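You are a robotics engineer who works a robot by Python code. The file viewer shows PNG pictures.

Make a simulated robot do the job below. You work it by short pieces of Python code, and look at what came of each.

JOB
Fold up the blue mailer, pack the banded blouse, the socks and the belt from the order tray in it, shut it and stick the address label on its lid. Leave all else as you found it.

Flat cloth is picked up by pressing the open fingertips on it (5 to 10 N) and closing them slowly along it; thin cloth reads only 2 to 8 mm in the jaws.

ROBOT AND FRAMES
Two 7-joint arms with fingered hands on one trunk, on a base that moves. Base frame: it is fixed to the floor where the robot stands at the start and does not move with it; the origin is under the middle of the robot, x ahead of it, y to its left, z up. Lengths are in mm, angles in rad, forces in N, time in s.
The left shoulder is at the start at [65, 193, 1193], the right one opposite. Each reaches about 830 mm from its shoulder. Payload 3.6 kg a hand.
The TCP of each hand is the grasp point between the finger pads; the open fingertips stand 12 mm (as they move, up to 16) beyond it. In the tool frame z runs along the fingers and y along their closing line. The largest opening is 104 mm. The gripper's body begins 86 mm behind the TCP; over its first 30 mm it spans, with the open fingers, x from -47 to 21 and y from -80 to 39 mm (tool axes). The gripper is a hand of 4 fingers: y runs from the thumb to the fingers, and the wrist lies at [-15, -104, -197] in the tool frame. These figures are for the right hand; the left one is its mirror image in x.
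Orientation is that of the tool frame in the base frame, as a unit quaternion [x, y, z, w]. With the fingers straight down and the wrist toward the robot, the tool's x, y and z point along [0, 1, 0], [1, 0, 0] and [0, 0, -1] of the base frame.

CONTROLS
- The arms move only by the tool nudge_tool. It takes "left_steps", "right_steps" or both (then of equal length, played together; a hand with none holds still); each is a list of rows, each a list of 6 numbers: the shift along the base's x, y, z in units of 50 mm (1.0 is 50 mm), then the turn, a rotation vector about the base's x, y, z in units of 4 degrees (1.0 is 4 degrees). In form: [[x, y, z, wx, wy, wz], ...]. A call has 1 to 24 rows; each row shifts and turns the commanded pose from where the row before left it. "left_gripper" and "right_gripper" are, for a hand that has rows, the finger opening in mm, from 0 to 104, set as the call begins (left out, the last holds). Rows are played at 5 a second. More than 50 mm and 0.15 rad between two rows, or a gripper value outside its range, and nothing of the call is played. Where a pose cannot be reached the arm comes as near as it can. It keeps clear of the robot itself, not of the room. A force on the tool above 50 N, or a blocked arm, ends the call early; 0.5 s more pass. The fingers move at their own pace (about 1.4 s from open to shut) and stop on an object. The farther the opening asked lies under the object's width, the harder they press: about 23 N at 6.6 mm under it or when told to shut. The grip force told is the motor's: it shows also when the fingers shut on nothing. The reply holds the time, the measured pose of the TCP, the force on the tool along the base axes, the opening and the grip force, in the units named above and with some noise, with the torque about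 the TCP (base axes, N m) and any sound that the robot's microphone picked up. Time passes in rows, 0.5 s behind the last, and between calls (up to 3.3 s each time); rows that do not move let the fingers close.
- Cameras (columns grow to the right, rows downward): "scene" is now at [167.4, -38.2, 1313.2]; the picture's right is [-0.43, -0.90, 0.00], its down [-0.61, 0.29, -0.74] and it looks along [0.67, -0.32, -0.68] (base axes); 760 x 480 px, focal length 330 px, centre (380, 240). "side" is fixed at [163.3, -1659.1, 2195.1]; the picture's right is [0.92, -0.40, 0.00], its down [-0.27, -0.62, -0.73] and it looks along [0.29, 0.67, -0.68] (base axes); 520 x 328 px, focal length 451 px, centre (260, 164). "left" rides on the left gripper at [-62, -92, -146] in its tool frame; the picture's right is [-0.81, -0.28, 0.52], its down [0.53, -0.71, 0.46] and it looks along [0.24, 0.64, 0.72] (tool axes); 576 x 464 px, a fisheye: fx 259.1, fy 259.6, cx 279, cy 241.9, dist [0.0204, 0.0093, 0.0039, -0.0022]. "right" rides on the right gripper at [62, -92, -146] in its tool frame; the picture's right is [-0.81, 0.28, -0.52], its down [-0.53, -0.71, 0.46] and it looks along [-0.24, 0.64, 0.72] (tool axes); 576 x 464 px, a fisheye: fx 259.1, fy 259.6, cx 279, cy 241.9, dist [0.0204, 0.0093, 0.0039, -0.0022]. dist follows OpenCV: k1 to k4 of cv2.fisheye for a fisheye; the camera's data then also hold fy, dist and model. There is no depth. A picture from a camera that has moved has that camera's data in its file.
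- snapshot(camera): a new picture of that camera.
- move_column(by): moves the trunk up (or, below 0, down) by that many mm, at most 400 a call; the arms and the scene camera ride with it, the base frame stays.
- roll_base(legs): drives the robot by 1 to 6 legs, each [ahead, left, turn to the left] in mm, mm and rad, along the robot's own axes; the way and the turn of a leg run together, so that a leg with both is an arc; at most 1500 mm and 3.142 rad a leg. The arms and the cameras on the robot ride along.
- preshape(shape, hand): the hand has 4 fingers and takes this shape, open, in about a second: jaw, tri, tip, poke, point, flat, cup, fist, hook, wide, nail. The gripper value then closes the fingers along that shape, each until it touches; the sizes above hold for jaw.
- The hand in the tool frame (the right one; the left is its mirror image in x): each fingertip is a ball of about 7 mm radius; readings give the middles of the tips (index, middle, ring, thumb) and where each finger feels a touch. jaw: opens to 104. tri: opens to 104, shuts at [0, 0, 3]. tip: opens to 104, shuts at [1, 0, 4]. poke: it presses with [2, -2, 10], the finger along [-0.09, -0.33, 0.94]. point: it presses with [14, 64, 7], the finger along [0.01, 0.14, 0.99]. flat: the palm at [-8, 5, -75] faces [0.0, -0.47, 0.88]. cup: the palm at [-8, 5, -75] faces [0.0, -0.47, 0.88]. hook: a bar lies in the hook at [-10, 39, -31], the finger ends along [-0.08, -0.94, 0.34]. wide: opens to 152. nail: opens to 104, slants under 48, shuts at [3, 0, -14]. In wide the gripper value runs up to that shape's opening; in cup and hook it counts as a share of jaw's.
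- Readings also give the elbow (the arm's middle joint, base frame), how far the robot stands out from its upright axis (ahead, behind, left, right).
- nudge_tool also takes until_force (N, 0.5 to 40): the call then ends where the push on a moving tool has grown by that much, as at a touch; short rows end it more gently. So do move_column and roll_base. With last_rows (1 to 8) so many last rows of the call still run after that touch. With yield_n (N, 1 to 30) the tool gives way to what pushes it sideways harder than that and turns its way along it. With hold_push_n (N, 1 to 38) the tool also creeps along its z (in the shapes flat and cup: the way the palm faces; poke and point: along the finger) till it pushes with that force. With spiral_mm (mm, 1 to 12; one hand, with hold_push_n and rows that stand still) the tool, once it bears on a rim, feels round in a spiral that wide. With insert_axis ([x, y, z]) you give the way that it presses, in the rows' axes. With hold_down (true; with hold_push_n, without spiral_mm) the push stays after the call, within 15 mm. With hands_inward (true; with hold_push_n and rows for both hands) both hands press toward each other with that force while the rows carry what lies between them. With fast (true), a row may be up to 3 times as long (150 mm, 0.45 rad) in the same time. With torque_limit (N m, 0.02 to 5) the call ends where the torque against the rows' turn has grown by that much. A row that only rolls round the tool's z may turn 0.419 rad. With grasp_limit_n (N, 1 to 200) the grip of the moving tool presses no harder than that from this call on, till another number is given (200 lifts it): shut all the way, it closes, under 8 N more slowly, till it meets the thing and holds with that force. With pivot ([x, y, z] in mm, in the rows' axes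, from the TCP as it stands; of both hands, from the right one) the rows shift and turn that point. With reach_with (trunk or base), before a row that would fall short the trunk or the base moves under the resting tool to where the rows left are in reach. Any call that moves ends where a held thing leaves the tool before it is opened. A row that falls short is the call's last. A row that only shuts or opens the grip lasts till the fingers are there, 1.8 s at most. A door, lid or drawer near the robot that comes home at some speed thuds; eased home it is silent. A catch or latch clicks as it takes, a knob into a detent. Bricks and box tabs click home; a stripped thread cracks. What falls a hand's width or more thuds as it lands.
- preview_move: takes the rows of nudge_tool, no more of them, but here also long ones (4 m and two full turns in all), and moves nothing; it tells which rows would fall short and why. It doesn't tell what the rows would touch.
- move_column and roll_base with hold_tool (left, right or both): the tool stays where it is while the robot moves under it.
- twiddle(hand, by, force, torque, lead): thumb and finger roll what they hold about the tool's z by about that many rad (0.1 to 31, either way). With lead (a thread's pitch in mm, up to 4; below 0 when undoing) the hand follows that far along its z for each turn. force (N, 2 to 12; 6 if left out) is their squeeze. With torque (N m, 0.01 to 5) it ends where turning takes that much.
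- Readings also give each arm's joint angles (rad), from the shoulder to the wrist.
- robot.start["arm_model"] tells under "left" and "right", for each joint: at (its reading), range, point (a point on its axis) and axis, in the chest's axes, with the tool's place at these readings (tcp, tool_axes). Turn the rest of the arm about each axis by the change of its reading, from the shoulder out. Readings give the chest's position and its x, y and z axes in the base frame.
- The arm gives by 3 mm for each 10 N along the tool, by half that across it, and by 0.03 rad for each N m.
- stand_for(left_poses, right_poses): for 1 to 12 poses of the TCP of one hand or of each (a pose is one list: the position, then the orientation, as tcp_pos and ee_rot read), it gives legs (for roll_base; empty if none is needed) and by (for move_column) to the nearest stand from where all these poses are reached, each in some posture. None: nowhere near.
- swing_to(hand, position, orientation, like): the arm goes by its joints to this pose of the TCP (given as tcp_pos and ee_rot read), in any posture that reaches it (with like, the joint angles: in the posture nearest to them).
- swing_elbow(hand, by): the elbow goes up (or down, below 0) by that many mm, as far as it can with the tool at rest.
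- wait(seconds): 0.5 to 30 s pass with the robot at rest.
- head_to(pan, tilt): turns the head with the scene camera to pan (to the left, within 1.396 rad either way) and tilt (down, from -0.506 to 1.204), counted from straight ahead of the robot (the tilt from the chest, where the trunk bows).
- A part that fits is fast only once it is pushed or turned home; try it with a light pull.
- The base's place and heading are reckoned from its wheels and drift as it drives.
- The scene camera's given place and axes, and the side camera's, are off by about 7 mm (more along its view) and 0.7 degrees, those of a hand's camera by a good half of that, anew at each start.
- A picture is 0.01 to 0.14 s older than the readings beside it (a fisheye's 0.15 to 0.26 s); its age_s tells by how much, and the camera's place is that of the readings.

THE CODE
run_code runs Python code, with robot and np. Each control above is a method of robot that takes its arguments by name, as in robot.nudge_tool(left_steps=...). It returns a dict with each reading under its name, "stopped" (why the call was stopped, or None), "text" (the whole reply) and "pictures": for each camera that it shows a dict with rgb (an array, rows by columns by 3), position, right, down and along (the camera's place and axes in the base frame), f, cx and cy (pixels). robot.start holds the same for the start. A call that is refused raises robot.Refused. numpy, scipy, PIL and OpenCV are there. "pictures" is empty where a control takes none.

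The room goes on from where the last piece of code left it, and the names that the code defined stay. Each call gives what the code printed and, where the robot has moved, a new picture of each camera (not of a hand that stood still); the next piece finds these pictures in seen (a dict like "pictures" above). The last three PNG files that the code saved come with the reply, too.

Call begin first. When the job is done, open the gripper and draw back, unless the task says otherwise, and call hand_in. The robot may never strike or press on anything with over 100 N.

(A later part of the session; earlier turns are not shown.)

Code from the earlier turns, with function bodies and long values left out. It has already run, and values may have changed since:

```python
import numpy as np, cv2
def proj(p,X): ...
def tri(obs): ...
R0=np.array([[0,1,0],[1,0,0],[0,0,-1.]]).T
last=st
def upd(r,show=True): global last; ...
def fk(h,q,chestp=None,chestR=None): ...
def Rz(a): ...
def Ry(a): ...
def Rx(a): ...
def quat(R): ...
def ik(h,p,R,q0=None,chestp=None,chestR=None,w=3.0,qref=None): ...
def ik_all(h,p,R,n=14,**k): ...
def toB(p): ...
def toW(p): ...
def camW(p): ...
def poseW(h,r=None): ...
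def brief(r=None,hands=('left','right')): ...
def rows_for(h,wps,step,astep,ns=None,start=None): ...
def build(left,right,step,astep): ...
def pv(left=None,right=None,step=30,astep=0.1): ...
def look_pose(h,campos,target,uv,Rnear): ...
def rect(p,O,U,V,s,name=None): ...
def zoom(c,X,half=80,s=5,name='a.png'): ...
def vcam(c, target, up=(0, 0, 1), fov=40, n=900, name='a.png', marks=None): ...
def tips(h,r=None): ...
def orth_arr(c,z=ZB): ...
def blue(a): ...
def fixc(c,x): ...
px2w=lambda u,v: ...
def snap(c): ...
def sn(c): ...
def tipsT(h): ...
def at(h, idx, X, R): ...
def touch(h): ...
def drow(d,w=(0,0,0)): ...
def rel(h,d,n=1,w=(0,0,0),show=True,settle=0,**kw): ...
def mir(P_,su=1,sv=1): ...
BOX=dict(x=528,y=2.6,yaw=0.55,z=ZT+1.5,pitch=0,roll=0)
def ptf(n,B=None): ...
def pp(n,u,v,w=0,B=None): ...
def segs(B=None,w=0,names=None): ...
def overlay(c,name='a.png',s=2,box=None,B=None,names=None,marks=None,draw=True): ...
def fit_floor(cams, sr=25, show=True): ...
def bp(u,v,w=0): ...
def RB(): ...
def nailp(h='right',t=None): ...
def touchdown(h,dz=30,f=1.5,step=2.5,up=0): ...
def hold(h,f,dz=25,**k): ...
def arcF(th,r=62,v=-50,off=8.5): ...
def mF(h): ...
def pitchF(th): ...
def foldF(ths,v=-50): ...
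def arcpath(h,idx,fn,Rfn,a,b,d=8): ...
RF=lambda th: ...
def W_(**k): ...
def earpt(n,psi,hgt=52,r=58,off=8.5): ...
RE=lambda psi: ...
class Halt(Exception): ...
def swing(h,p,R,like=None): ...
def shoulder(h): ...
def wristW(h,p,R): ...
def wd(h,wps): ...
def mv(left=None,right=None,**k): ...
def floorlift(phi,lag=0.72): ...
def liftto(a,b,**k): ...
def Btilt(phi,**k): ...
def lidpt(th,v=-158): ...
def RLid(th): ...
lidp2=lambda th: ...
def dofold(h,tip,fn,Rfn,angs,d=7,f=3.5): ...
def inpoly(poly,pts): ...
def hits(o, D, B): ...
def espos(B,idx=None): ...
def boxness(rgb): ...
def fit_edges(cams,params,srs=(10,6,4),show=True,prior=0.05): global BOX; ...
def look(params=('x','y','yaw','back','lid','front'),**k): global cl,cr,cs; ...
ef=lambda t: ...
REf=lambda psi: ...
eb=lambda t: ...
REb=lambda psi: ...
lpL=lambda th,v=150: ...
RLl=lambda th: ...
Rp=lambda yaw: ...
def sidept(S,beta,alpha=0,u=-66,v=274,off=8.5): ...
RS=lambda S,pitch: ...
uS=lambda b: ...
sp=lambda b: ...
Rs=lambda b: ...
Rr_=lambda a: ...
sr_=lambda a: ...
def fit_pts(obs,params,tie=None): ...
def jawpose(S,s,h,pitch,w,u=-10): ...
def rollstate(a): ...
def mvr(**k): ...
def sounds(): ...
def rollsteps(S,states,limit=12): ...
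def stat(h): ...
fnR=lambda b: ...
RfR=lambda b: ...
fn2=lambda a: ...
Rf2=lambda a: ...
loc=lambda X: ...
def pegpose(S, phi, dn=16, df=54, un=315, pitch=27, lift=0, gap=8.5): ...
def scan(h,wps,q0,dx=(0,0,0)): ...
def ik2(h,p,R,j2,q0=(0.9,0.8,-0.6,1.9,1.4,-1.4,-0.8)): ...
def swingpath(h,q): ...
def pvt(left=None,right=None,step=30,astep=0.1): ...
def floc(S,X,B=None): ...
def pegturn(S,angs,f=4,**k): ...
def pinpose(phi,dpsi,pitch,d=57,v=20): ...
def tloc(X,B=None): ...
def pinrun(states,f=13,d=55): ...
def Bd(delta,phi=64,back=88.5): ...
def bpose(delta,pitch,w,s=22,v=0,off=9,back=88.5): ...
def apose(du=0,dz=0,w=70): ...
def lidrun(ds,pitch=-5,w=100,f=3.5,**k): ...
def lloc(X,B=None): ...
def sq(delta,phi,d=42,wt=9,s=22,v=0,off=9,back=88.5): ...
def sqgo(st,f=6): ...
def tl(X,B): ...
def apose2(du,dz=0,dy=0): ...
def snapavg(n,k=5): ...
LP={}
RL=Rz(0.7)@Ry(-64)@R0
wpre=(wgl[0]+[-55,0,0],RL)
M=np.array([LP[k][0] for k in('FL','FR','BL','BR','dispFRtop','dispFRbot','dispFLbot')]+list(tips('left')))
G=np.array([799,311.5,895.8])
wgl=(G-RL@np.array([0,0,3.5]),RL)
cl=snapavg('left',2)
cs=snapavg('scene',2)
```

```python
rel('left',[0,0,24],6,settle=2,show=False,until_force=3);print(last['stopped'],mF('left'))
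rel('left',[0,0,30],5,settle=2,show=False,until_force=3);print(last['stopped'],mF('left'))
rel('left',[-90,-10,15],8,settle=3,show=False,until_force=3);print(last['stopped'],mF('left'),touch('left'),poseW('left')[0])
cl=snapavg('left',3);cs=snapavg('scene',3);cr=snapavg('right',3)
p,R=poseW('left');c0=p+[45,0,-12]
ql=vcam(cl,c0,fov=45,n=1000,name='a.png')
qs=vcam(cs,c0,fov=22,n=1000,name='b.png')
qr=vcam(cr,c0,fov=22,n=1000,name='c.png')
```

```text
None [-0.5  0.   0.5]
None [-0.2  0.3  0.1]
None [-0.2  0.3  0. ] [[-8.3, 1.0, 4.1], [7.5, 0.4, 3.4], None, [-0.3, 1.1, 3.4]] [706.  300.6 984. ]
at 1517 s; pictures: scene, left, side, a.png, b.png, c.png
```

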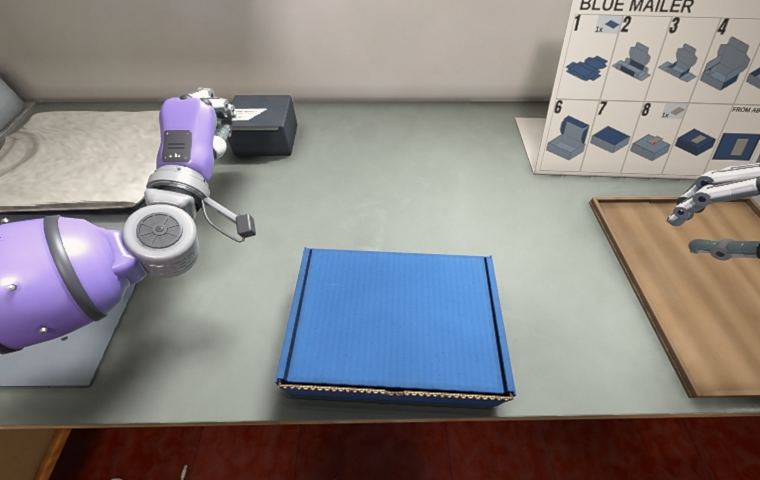

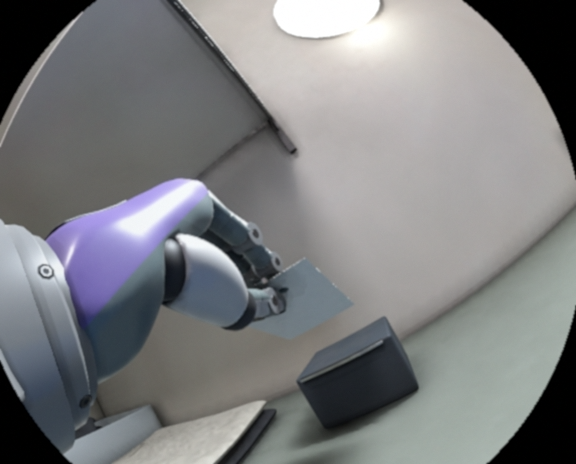

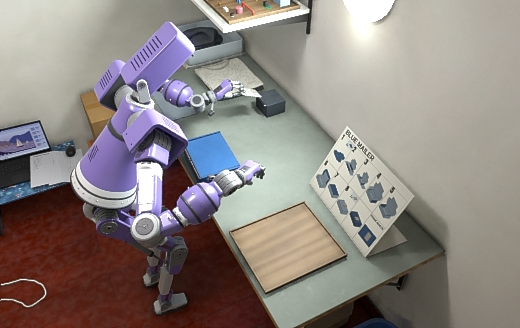

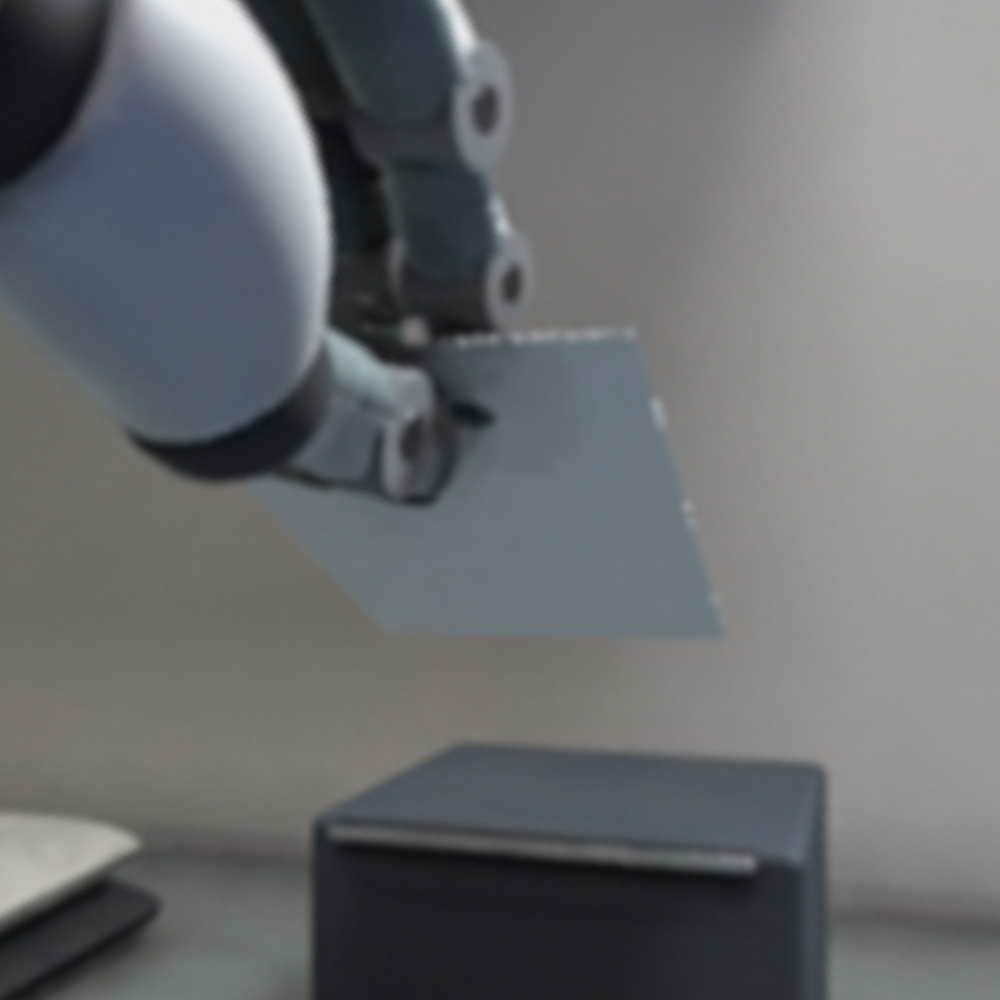

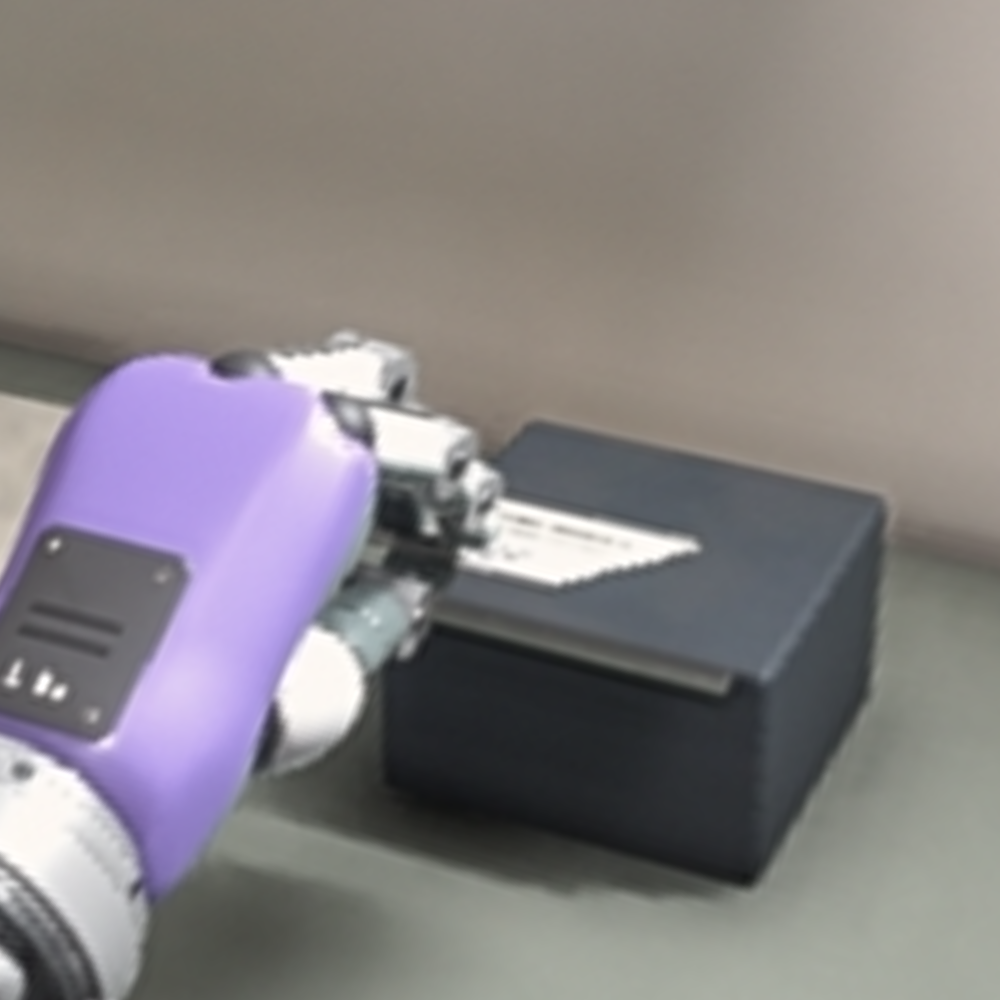

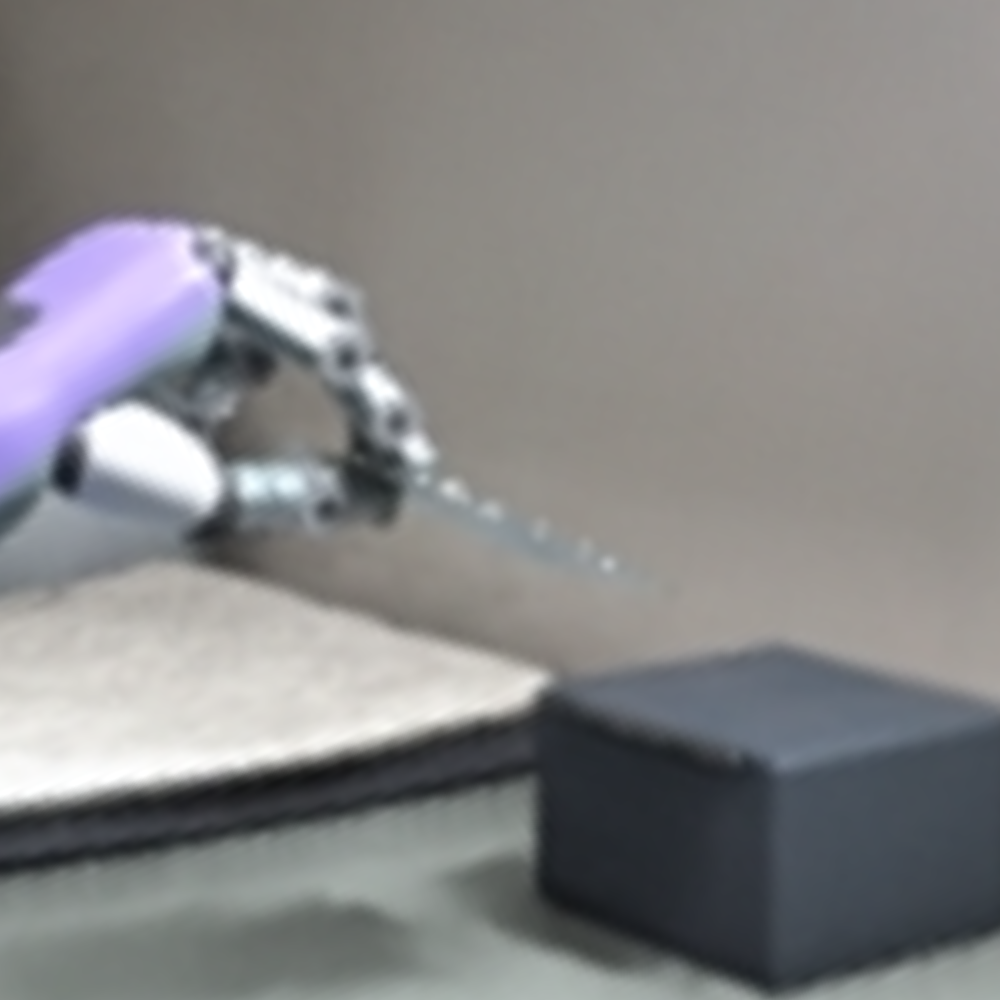

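```python
from scipy.optimize import least_squares
p,R=poseW('left')
print(tri([(ql,638,331),(qs,560,588)]),tri([(ql,724,637),(qs,703,546)]))
LC=np.array([[-56.5,38.6,0],[-56.5,-38.6,0],[56.5,38.6,0],[56.5,-38.6,0]]) # FL FR BL BR
def labpose(x): return Rz(x[3])@Ry(x[4])@Rx(x[5]),np.array(x[:3])
def fitlab(obs,x0,extra=None):
    def f(x):
        Rl,t=labpose(x);r=[]
        for c,i,uv in obs: r+=list((proj(c,(Rl@LC[i]+t)[None])[0]-uv)*np.linalg.norm(t-c['position'])/c['f'])
        if extra: r+=list(extra(Rl,t))
        return np.array(r)
    s=least_squares(f,x0);print(s.x,np.abs(s.fun).max());return labpose(s.x)
g=p+R@[0,0.5,3.5]
Rl,tl_=fitlab([(ql,1,(638,331)),(ql,3,(724,637)),(ql,2,(386,632)),(qs,1,(560,588)),(qs,3,(703,546))],[745,303,965,0,26,0],lambda Rl,t:[(g-t)@Rl[:,2]])
print('grip in label',(g-tl_)@Rl)
LT=(R.T@Rl,R.T@(tl_-p));print(LT)
mv(left=[(np.array([600,290,1000.]),R)],step=15,show=False)
r=upd(robot.roll_base(legs=[[-150,-25,0]]),False);print(r['stopped'],shoulder('left'),poseW('left')[0],poseW('right')[0])
r=upd(robot.move_column(by=100,hold_tool='both'),False);print(r['stopped'],shoulder('left'),poseW('left')[0],poseW('right')[0],touch('left'),r['left_joint angles'])
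```

```text
(array([693.4, 260.9, 991.3]), [2.2, 2.2]) (array([796.3, 265.7, 943.9]), [1.0, 1.0])
[743.2 301.9 967.4   2.1  24.8  -0.4] 2.7879920164283614
grip in label [-37.3   0.   -0.1]
(array([[ 0.,  1.,  0.],
       [ 0., -0.,  1.],
       [ 1., -0., -0.]]), array([ 0.8,  1.3, 40.8]))
None [  22.7  234.  1177.3] [453.6 264.5 997.2] [ 335.6 -299.8 1000.4]
None [ -20.6  234.7 1289.4] [452.6 263.6 994.6] [ 334.6 -300.3 1000. ] [[-8.7, 0.6, 3.9], [8.4, 1.0, 2.7], None, [0.4, -0.3, 3.3]] [0.88, 1.014, -1.515, 1.923, -1.164, -1.25, 2.155]
at 1523 s; pictures: scene, right, left, side
```

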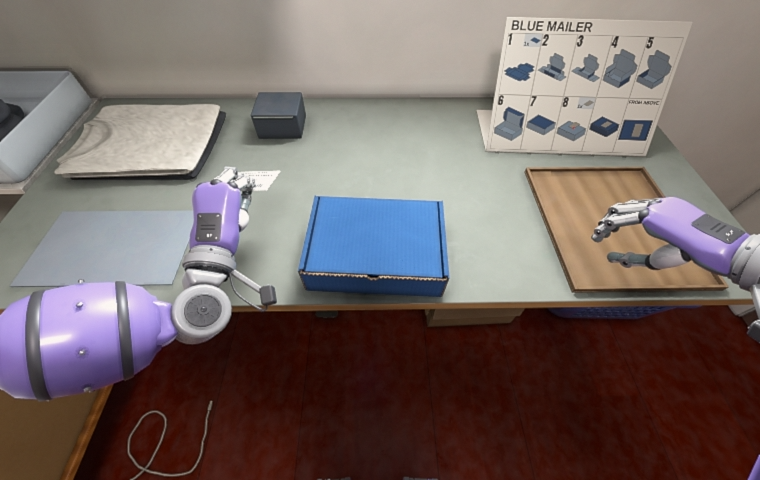

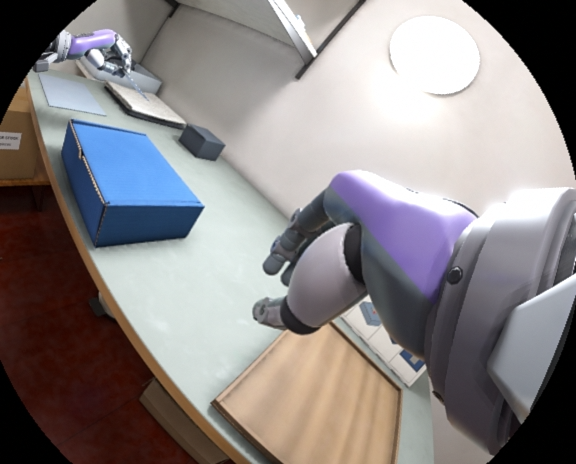

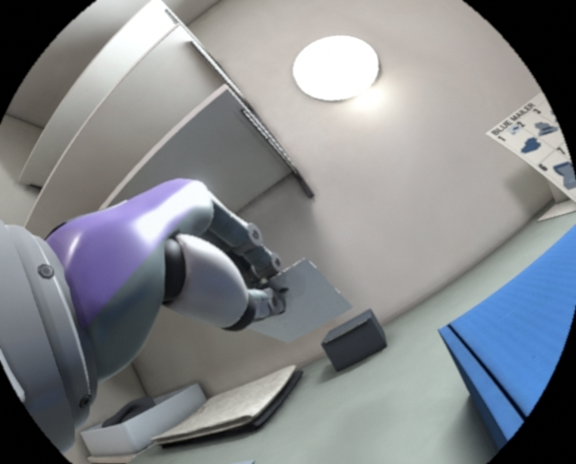

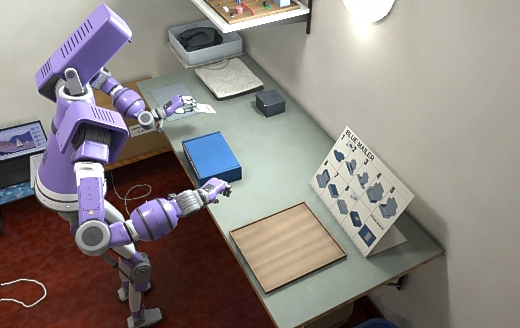

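```python
BOX.update(back=90,lid=91,tuck=88)
look(('x','y','yaw'),srs=(8,4))
def labhand(u,v,h,tilt,dyaw=0):
    # hand pose with the label's far edge middle at box (u,v,h), tilted down by tilt
    Rl=RB()@Rz(dyaw)@Ry(tilt);t=bp(u,v,h)-Rl@[56.5,0,0]
    R=Rl@LT[0].T;return (t-R@LT[1],R)
wh=labhand(55.5,-20,100,24)
way=[(wh[0]+[10,80,45],wh[1]),wh]
print(wh,wd('left',way));pv(left=way+[labhand(55.5,-20,78,24),(wh[0]+[0,0,-42],wh[1]),(wh[0]+[-45,0,-42],wh[1])],step=15)
overlay(cs,'b.png',4,(270,130,490,350))
```

```text
{'x': 434.9, 'y': 46.4, 'yaw': -2.9} n 571 med 0.5
(array([400.3,  28.2, 959.4]), array([[ 0.1,  0.4,  0.9],
       [ 1. , -0. , -0.1],
       [ 0. ,  0.9, -0.4]])) [375. 432.]
every row is in reach
at 1523 s; pictures: scene, side, b.png
```

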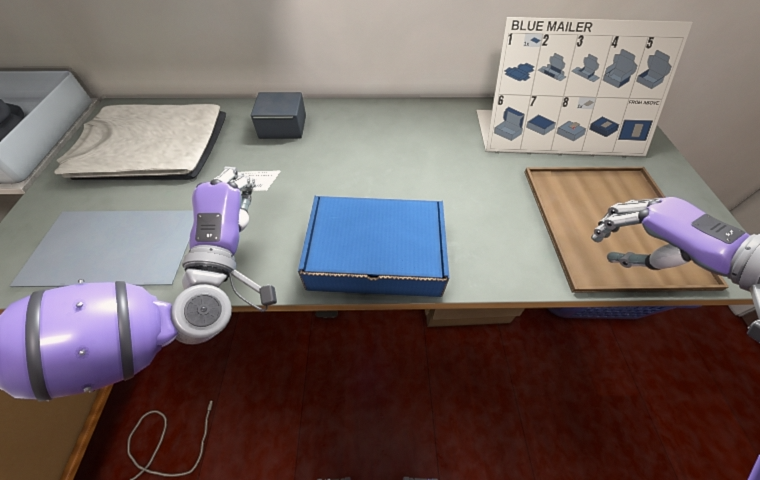

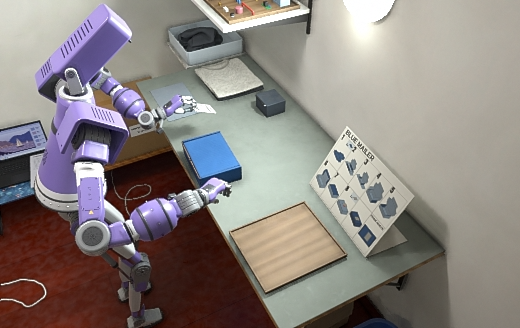

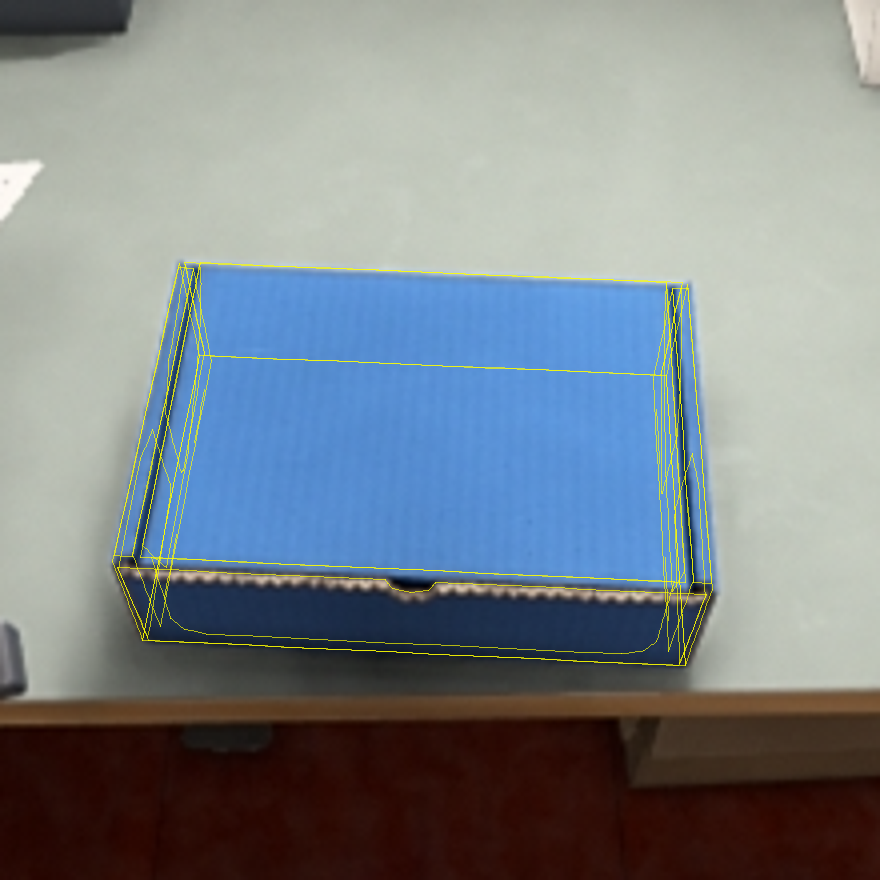

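```python
r=upd(robot.preshape(shape='poke',hand='right'),False);print(tipsT('right'),r['right_grip_width'])
RP=RB()@Ry(-6)@Rz(82)@R0
def poke(u,v,h): return (bp(u,v,h)-RP@np.array([2,-2,10.]),RP)
way=[(np.array([440,-180,1000.]),Rz(60)@Ry(-10)@R0),poke(47,-20,130),poke(47,-20,90)]
print(wd('right',way));pvt(right=way,step=25,astep=0.12)
mv(right=way,step=25,astep=0.12,show=False)
mv(right=poke(47,-20,70),step=1.5,until_force=1.5,show=False);print(last['stopped'])
upd(robot.wait(seconds=0.6),False)
p,R=poseW('right');print(loc(p+R@[2,-2,10]),mF('right'),touch('right'),[loc(t) for t in tips('right')])
mv(right=[poke(47,-20,100),poke(60,-60,150)],step=15,show=False)
```

```text
[[  2.1   4.3   4. ]
 [ -8.6  -3.9 -42.4]
 [-24.4  -6.4 -48.8]
 [ 11.9  -0.8 -37. ]] 0.1
[447. 498. 511.]
stopped in row 10 (right hand): the force on the tool changed by as much as was asked; the commanded pose now lies on the row's line, as far along as the tool got
[ 47.6 -20.7  78.2] [-0.2  0.   1.3] [[4.4, 4.7, 10.8], None, None, None] [array([ 47.2, -17.1,  85.5]), array([ 51.5, -24.5, 136. ]), array([ 66.8, -29.4, 145.7]), array([ 38.3, -21.8, 128.9])]
at 1534 s; pictures: scene, right, side
```

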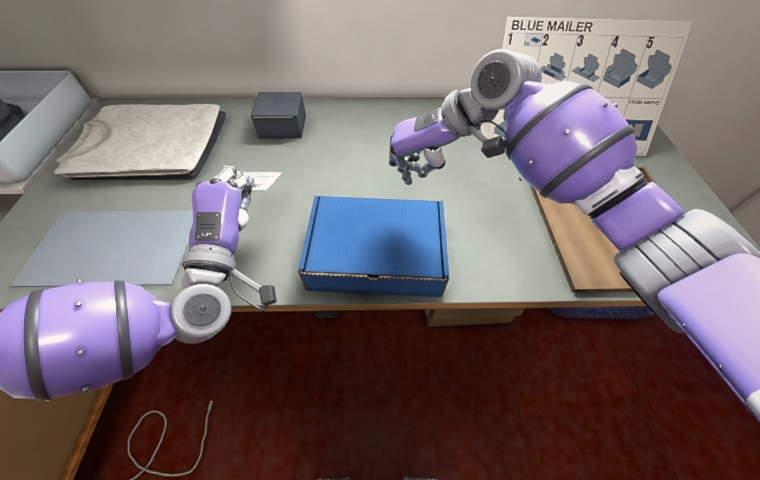

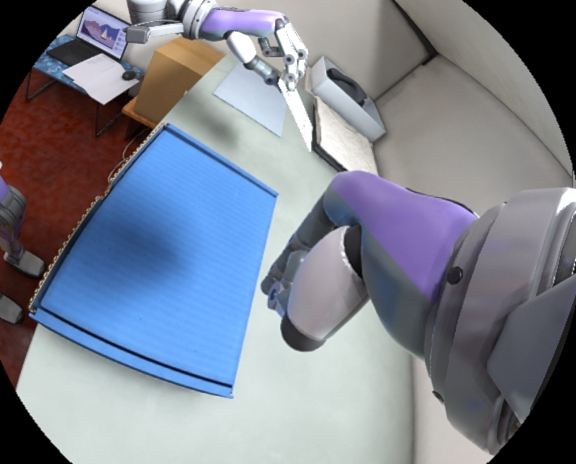

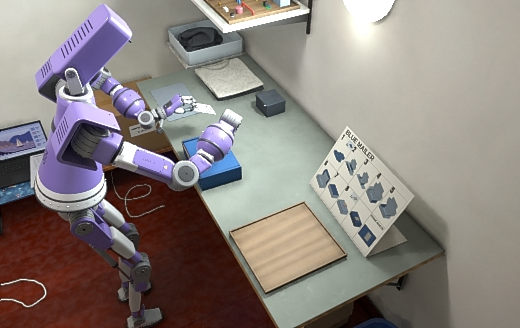

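```python
mv(right=[poke(70,-110,140)],step=20,show=False)
wh=labhand(55.5,-20,90,24)
mv(left=[(wh[0]+[10,80,55],wh[1]),(wh[0]+[0,0,25],wh[1])],step=15,show=False)
mv(left=[wh],step=6,settle=3,show=False,until_force=2);print(last['stopped'],touch('left'),last['left_joint angles'])
def labnow():
    p,R=poseW('left');Rl=R@LT[0];return (Rl@LC.T).T+p+R@LT[1]
cl=snapavg('left',3);cs=snapavg('scene',3);cr=snapavg('right',3)
C=labnow();c0=C.mean(0);Tg=np.array([bp(-1+a,-20+b_,78.5) for a,b_,_ in LC])
qs=vcam(cs,c0,fov=24,n=1000,name='b.png',marks=np.r_[C,Tg])
qr=vcam(cr,c0,fov=55,n=1000,name='c.png',marks=np.r_[C,Tg])
ql=vcam(cl,c0,fov=45,n=1000,name='a.png',marks=C)
```

```text
None [[-7.7, -0.6, 3.0], [10.0, 1.2, 3.5], None, [1.3, 0.2, 2.2]] [0.775, 0.408, -1.609, 1.716, -1.269, -1.438, 1.84]
at 1541 s; pictures: scene, right, left, side, b.png, c.png, a.png
```

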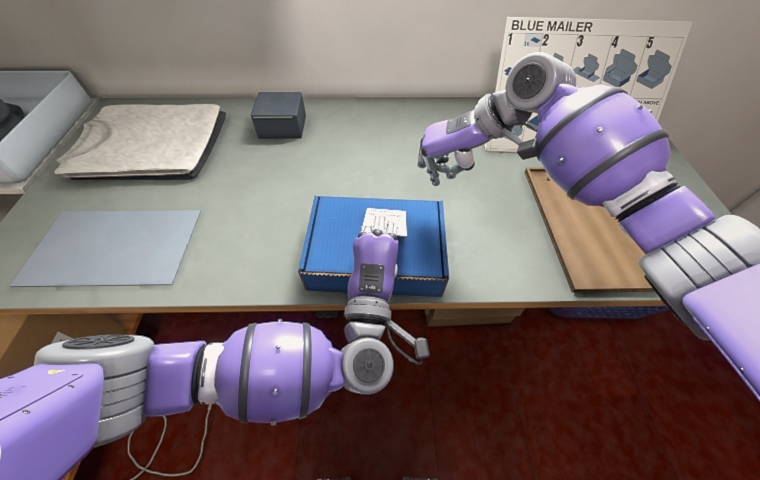

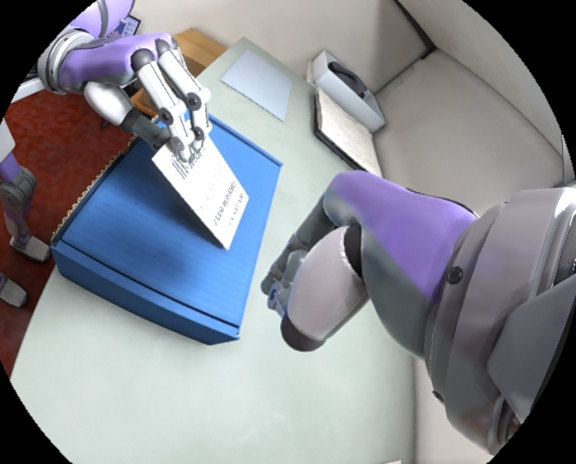

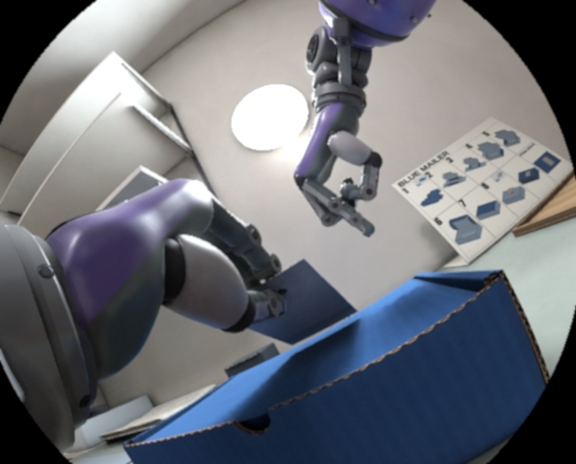

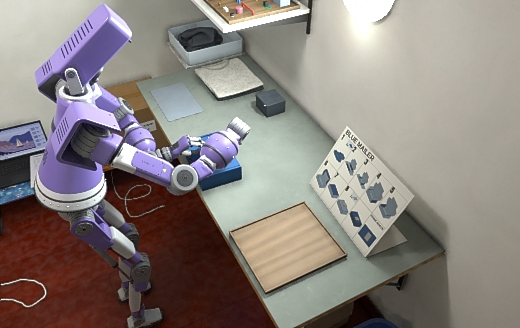

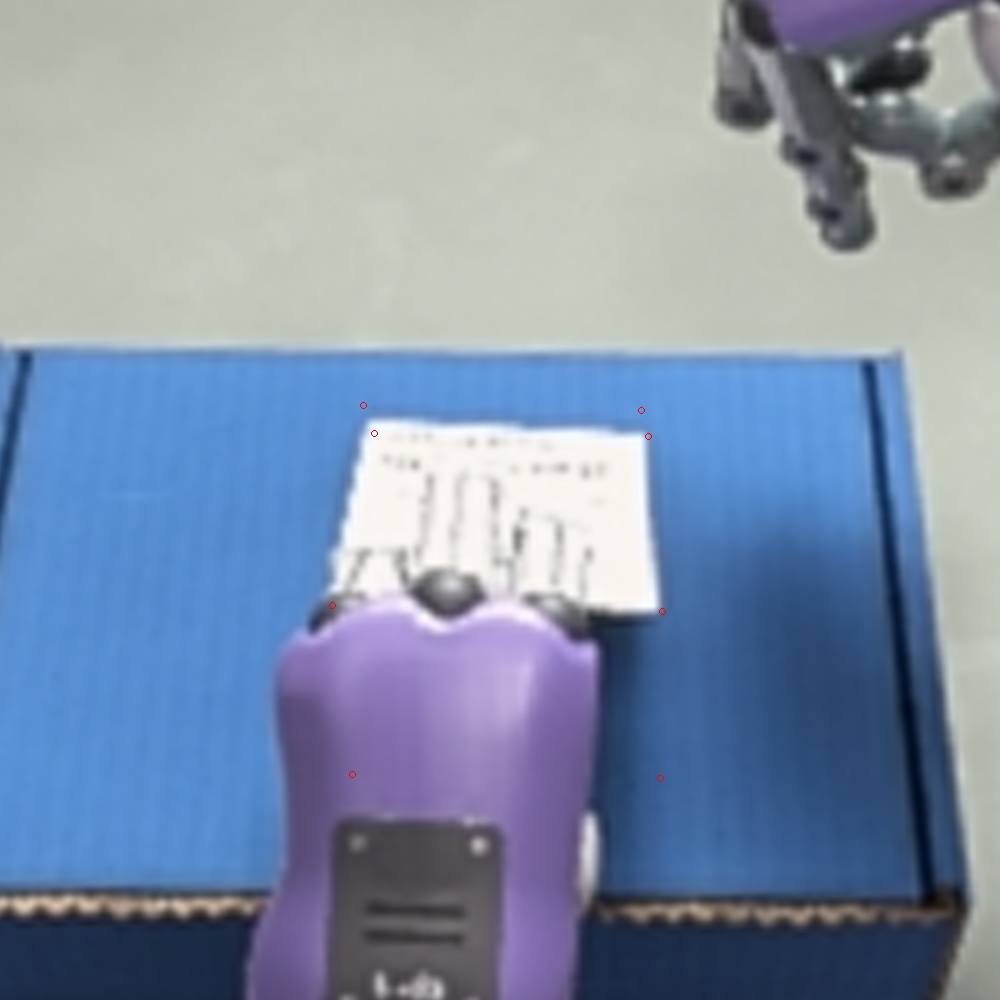

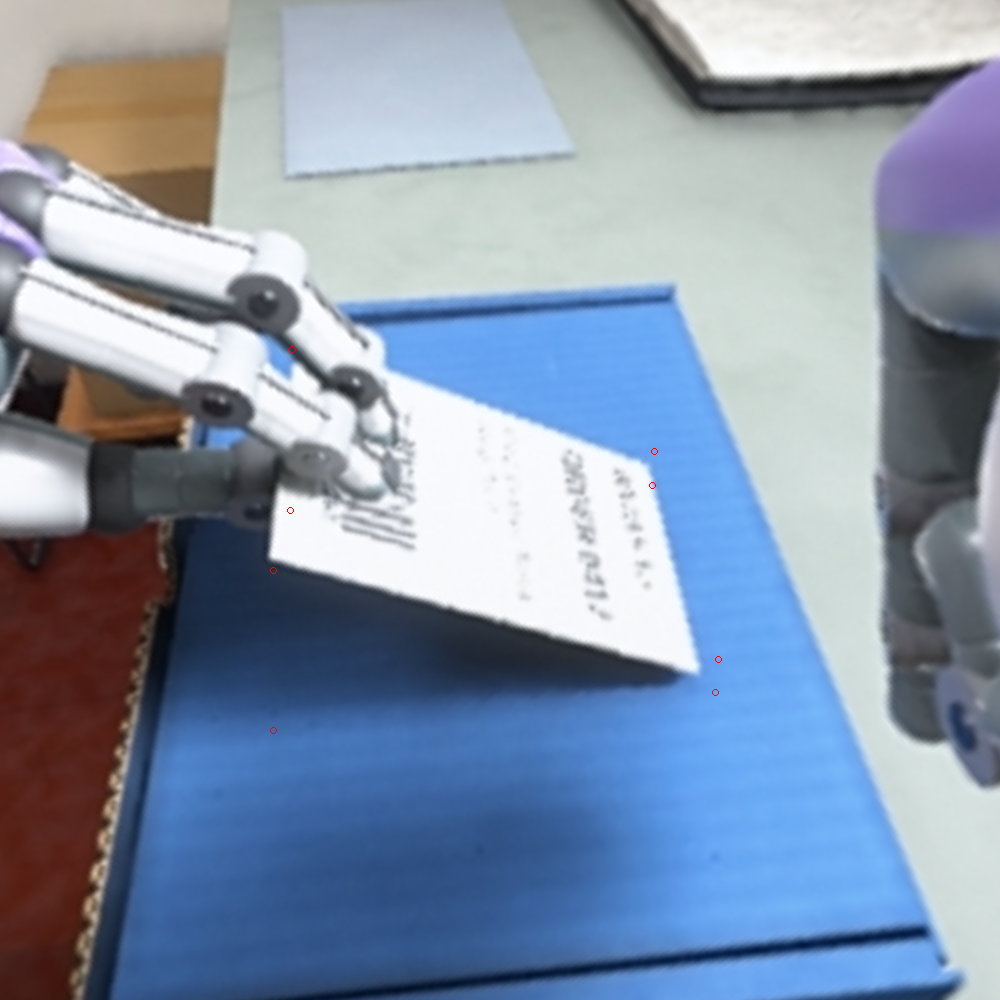

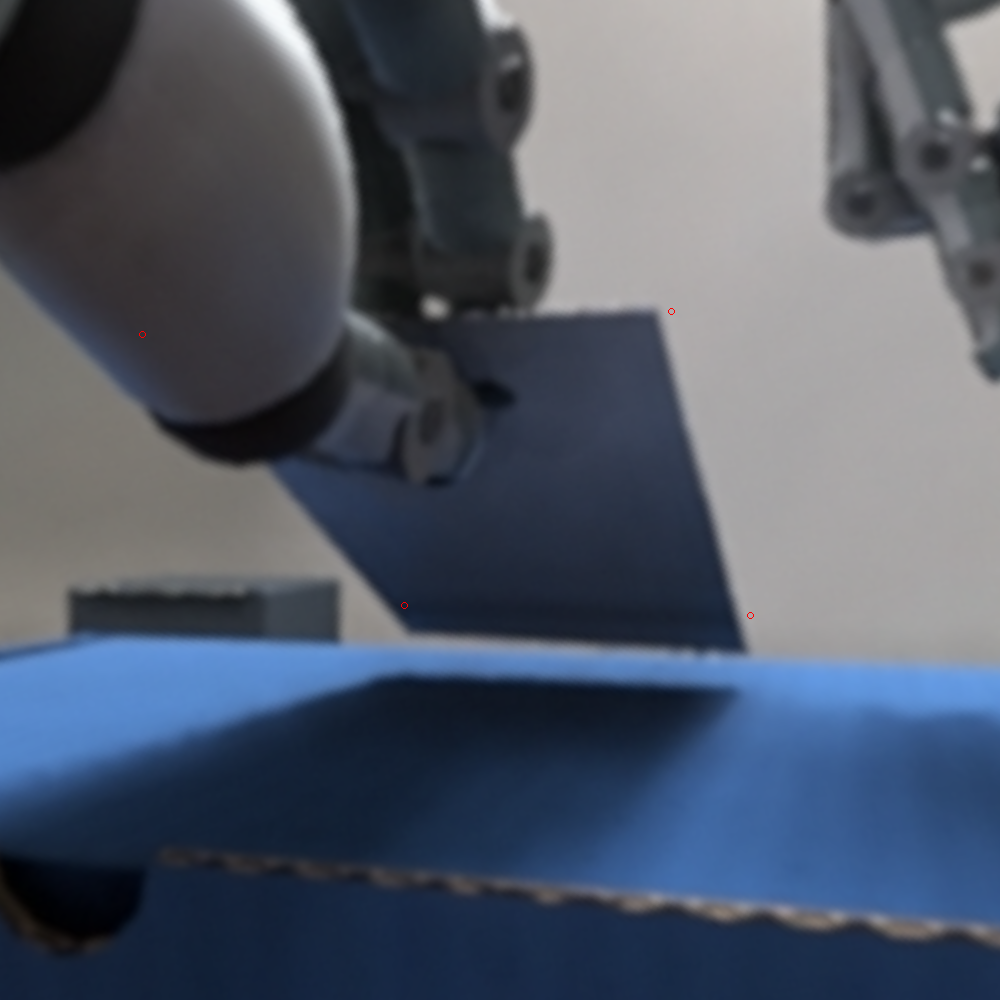

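```python
p,R=poseW('left');g=p+R@[0,0.5,3.5]
Rl,tl_=fitlab([(qs,2,(368,420)),(qs,3,(648,433)),(qs,1,(659,612)),(qr,2,(648,465)),(qr,3,(699,674)),(qr,1,(269,559)),(ql,1,(657,309)),(ql,3,(747,655)),(ql,2,(409,631))],[*c0,-3,26,0],lambda Rl,t:[(g-t)@Rl[:,2]])
print('grip in label',(g-tl_)@Rl)
LT=(R.T@Rl,R.T@(tl_-p))
print([loc(c) for c in labnow()])
wh=labhand(55.5,-20,85,25.5);print(wh[0],p)
mv(left=[wh],step=3,settle=3,show=False,until_force=2)
cl=snapavg('left',3);cs=snapavg('scene',3);cr=snapavg('right',3)
C=labnow();print([loc(c) for c in C])
qs=vcam(cs,c0,fov=24,n=1000,name='b.png',marks=np.r_[C,Tg])
qr=vcam(cr,c0,fov=55,n=1000,name='c.png',marks=np.r_[C,Tg])
ql=vcam(cl,c0,fov=45,n=1000,name='a.png',marks=C)
```

```text
[436.5  29.1 931.3  -4.2  28.    1.5] 1.2899285692132711
grip in label [-37.3  -1.2  -0.2]
[array([-46. ,  22.6, 138.5]), array([-48.7, -54.5, 136.7]), array([53.8, 20.2, 85.4]), array([ 51. , -56.9,  83.6])]
[401.2  26.8 946.4] [400.2  30.6 949.7]
[array([-47.6,  18.1, 133.6]), array([-47.5, -59.1, 133.9]), array([54.6, 18.1, 85.3]), array([ 54.6, -59.1,  85.6])]
at 1542 s; pictures: scene, left, side, b.png, c.png, a.png
```

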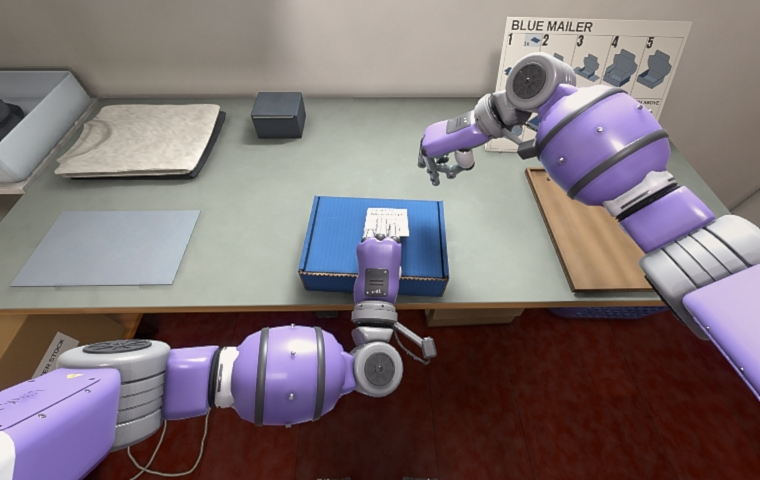

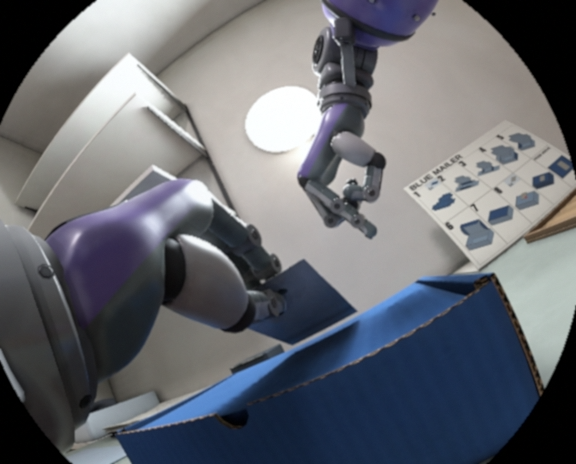

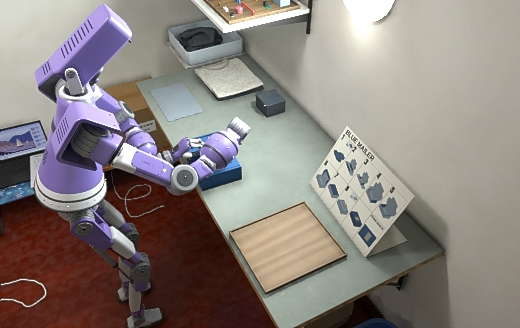

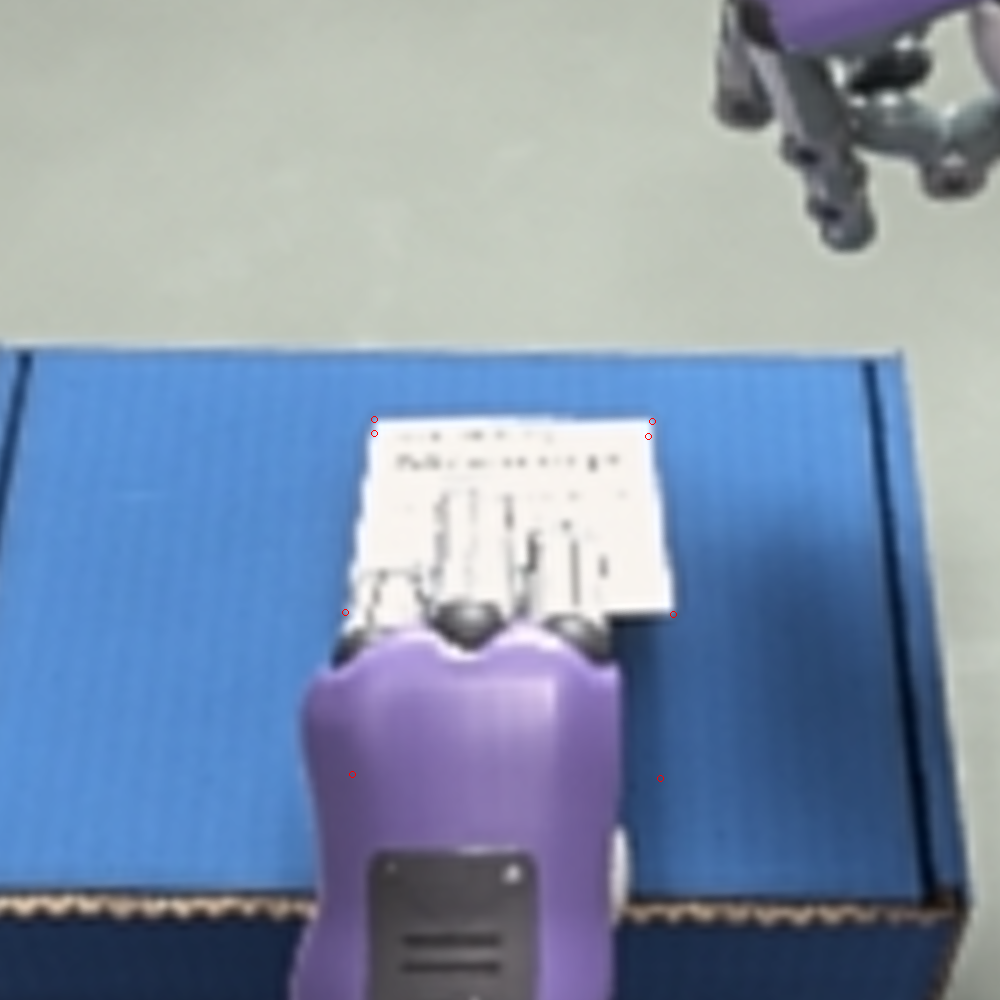

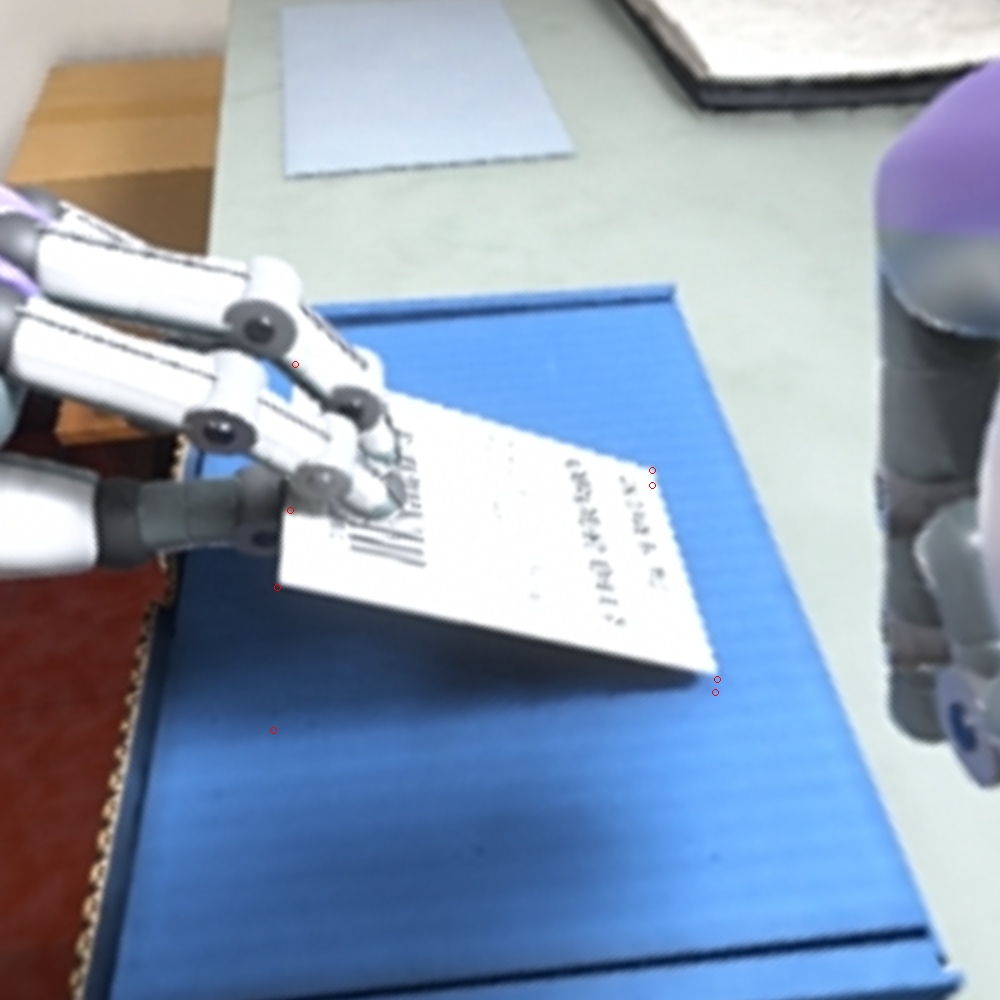

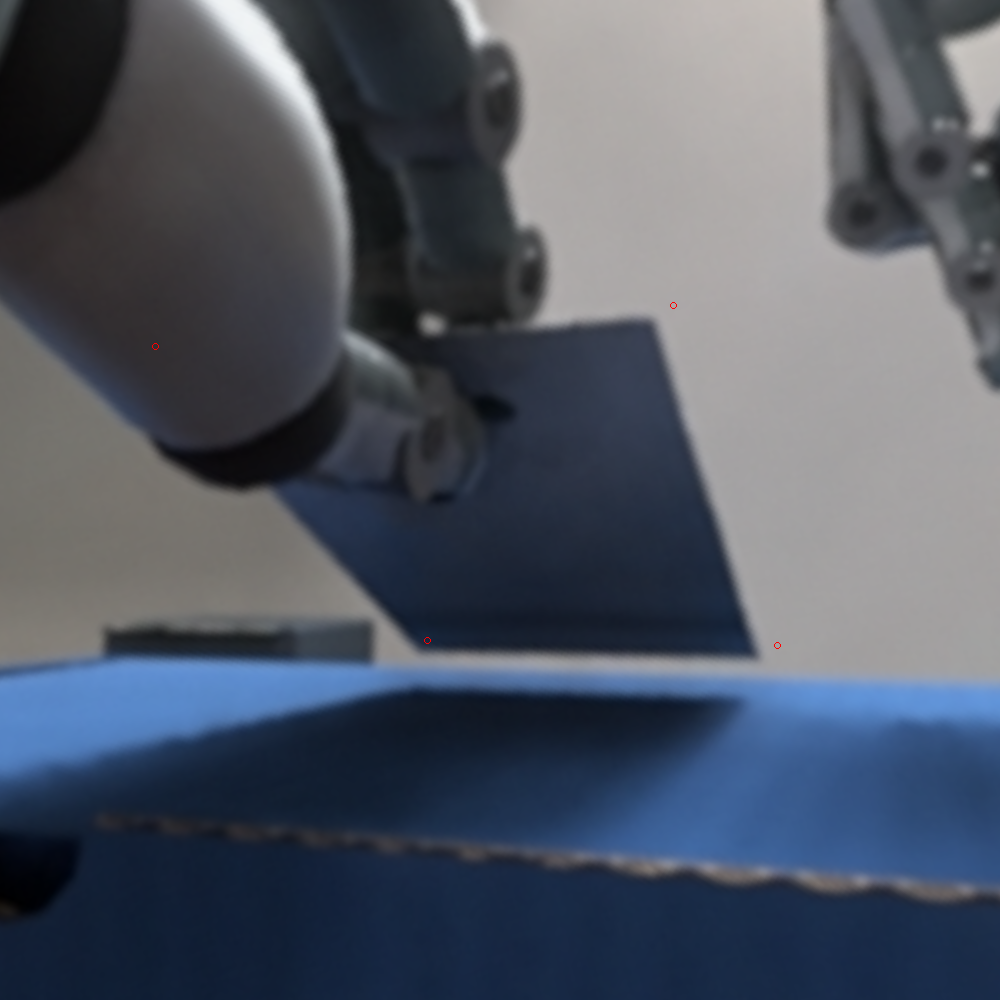

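```python
p1,R1=labhand(55.5,-20,78.5,25.5)
def arc(th): return (p1+RB()@np.array([-94*(np.cos(np.radians(th))-np.cos(np.radians(25.5))),0,94*(np.sin(np.radians(th))-np.sin(np.radians(25.5)))]),R1)
mv(left=[(p1,R1)],step=2,settle=2,show=False,until_force=2);print(last['stopped'],mF('left'),touch('left'),sounds())
for th in (22,19,16):
    mv(left=[arc(th)],step=2,settle=2,show=False,until_force=2.5);print(th,last['stopped'],mF('left'),touch('left'),sounds())
    if last['stopped']: break
cl=snapavg('left',2);cs=snapavg('scene',2);cr=snapavg('right',2)
qs=vcam(cs,c0,fov=24,n=1000,name='b.png',marks=Tg)
qr=vcam(cr,c0,fov=55,n=1000,name='c.png',marks=Tg)
ql=vcam(cl,c0,fov=45,n=1000,name='a.png',marks=Tg)
```

```text
None [0.2 0.1 0.1] [[-8.9, 0.4, 2.4], [8.8, -0.6, 2.6], None, [0.5, 0.4, 3.3]] []
22 None [ 0.3 -0.4  0.3] [[-8.4, 0.1, 2.9], [8.7, -0.1, 3.4], None, [0.7, -0.1, 2.7]] []
19 None [-0.2  0.1  0.5] [[-7.7, -0.1, 3.8], [8.8, 0.3, 3.2], None, [1.2, 0.0, 1.5]] []
16 None [0.2 0.6 0. ] [[-8.0, 0.2, 4.3], [8.3, -0.7, 3.3], None, [0.8, 0.1, 2.3]] []
at 1547 s; pictures: scene, left, side, b.png, c.png, a.png
```

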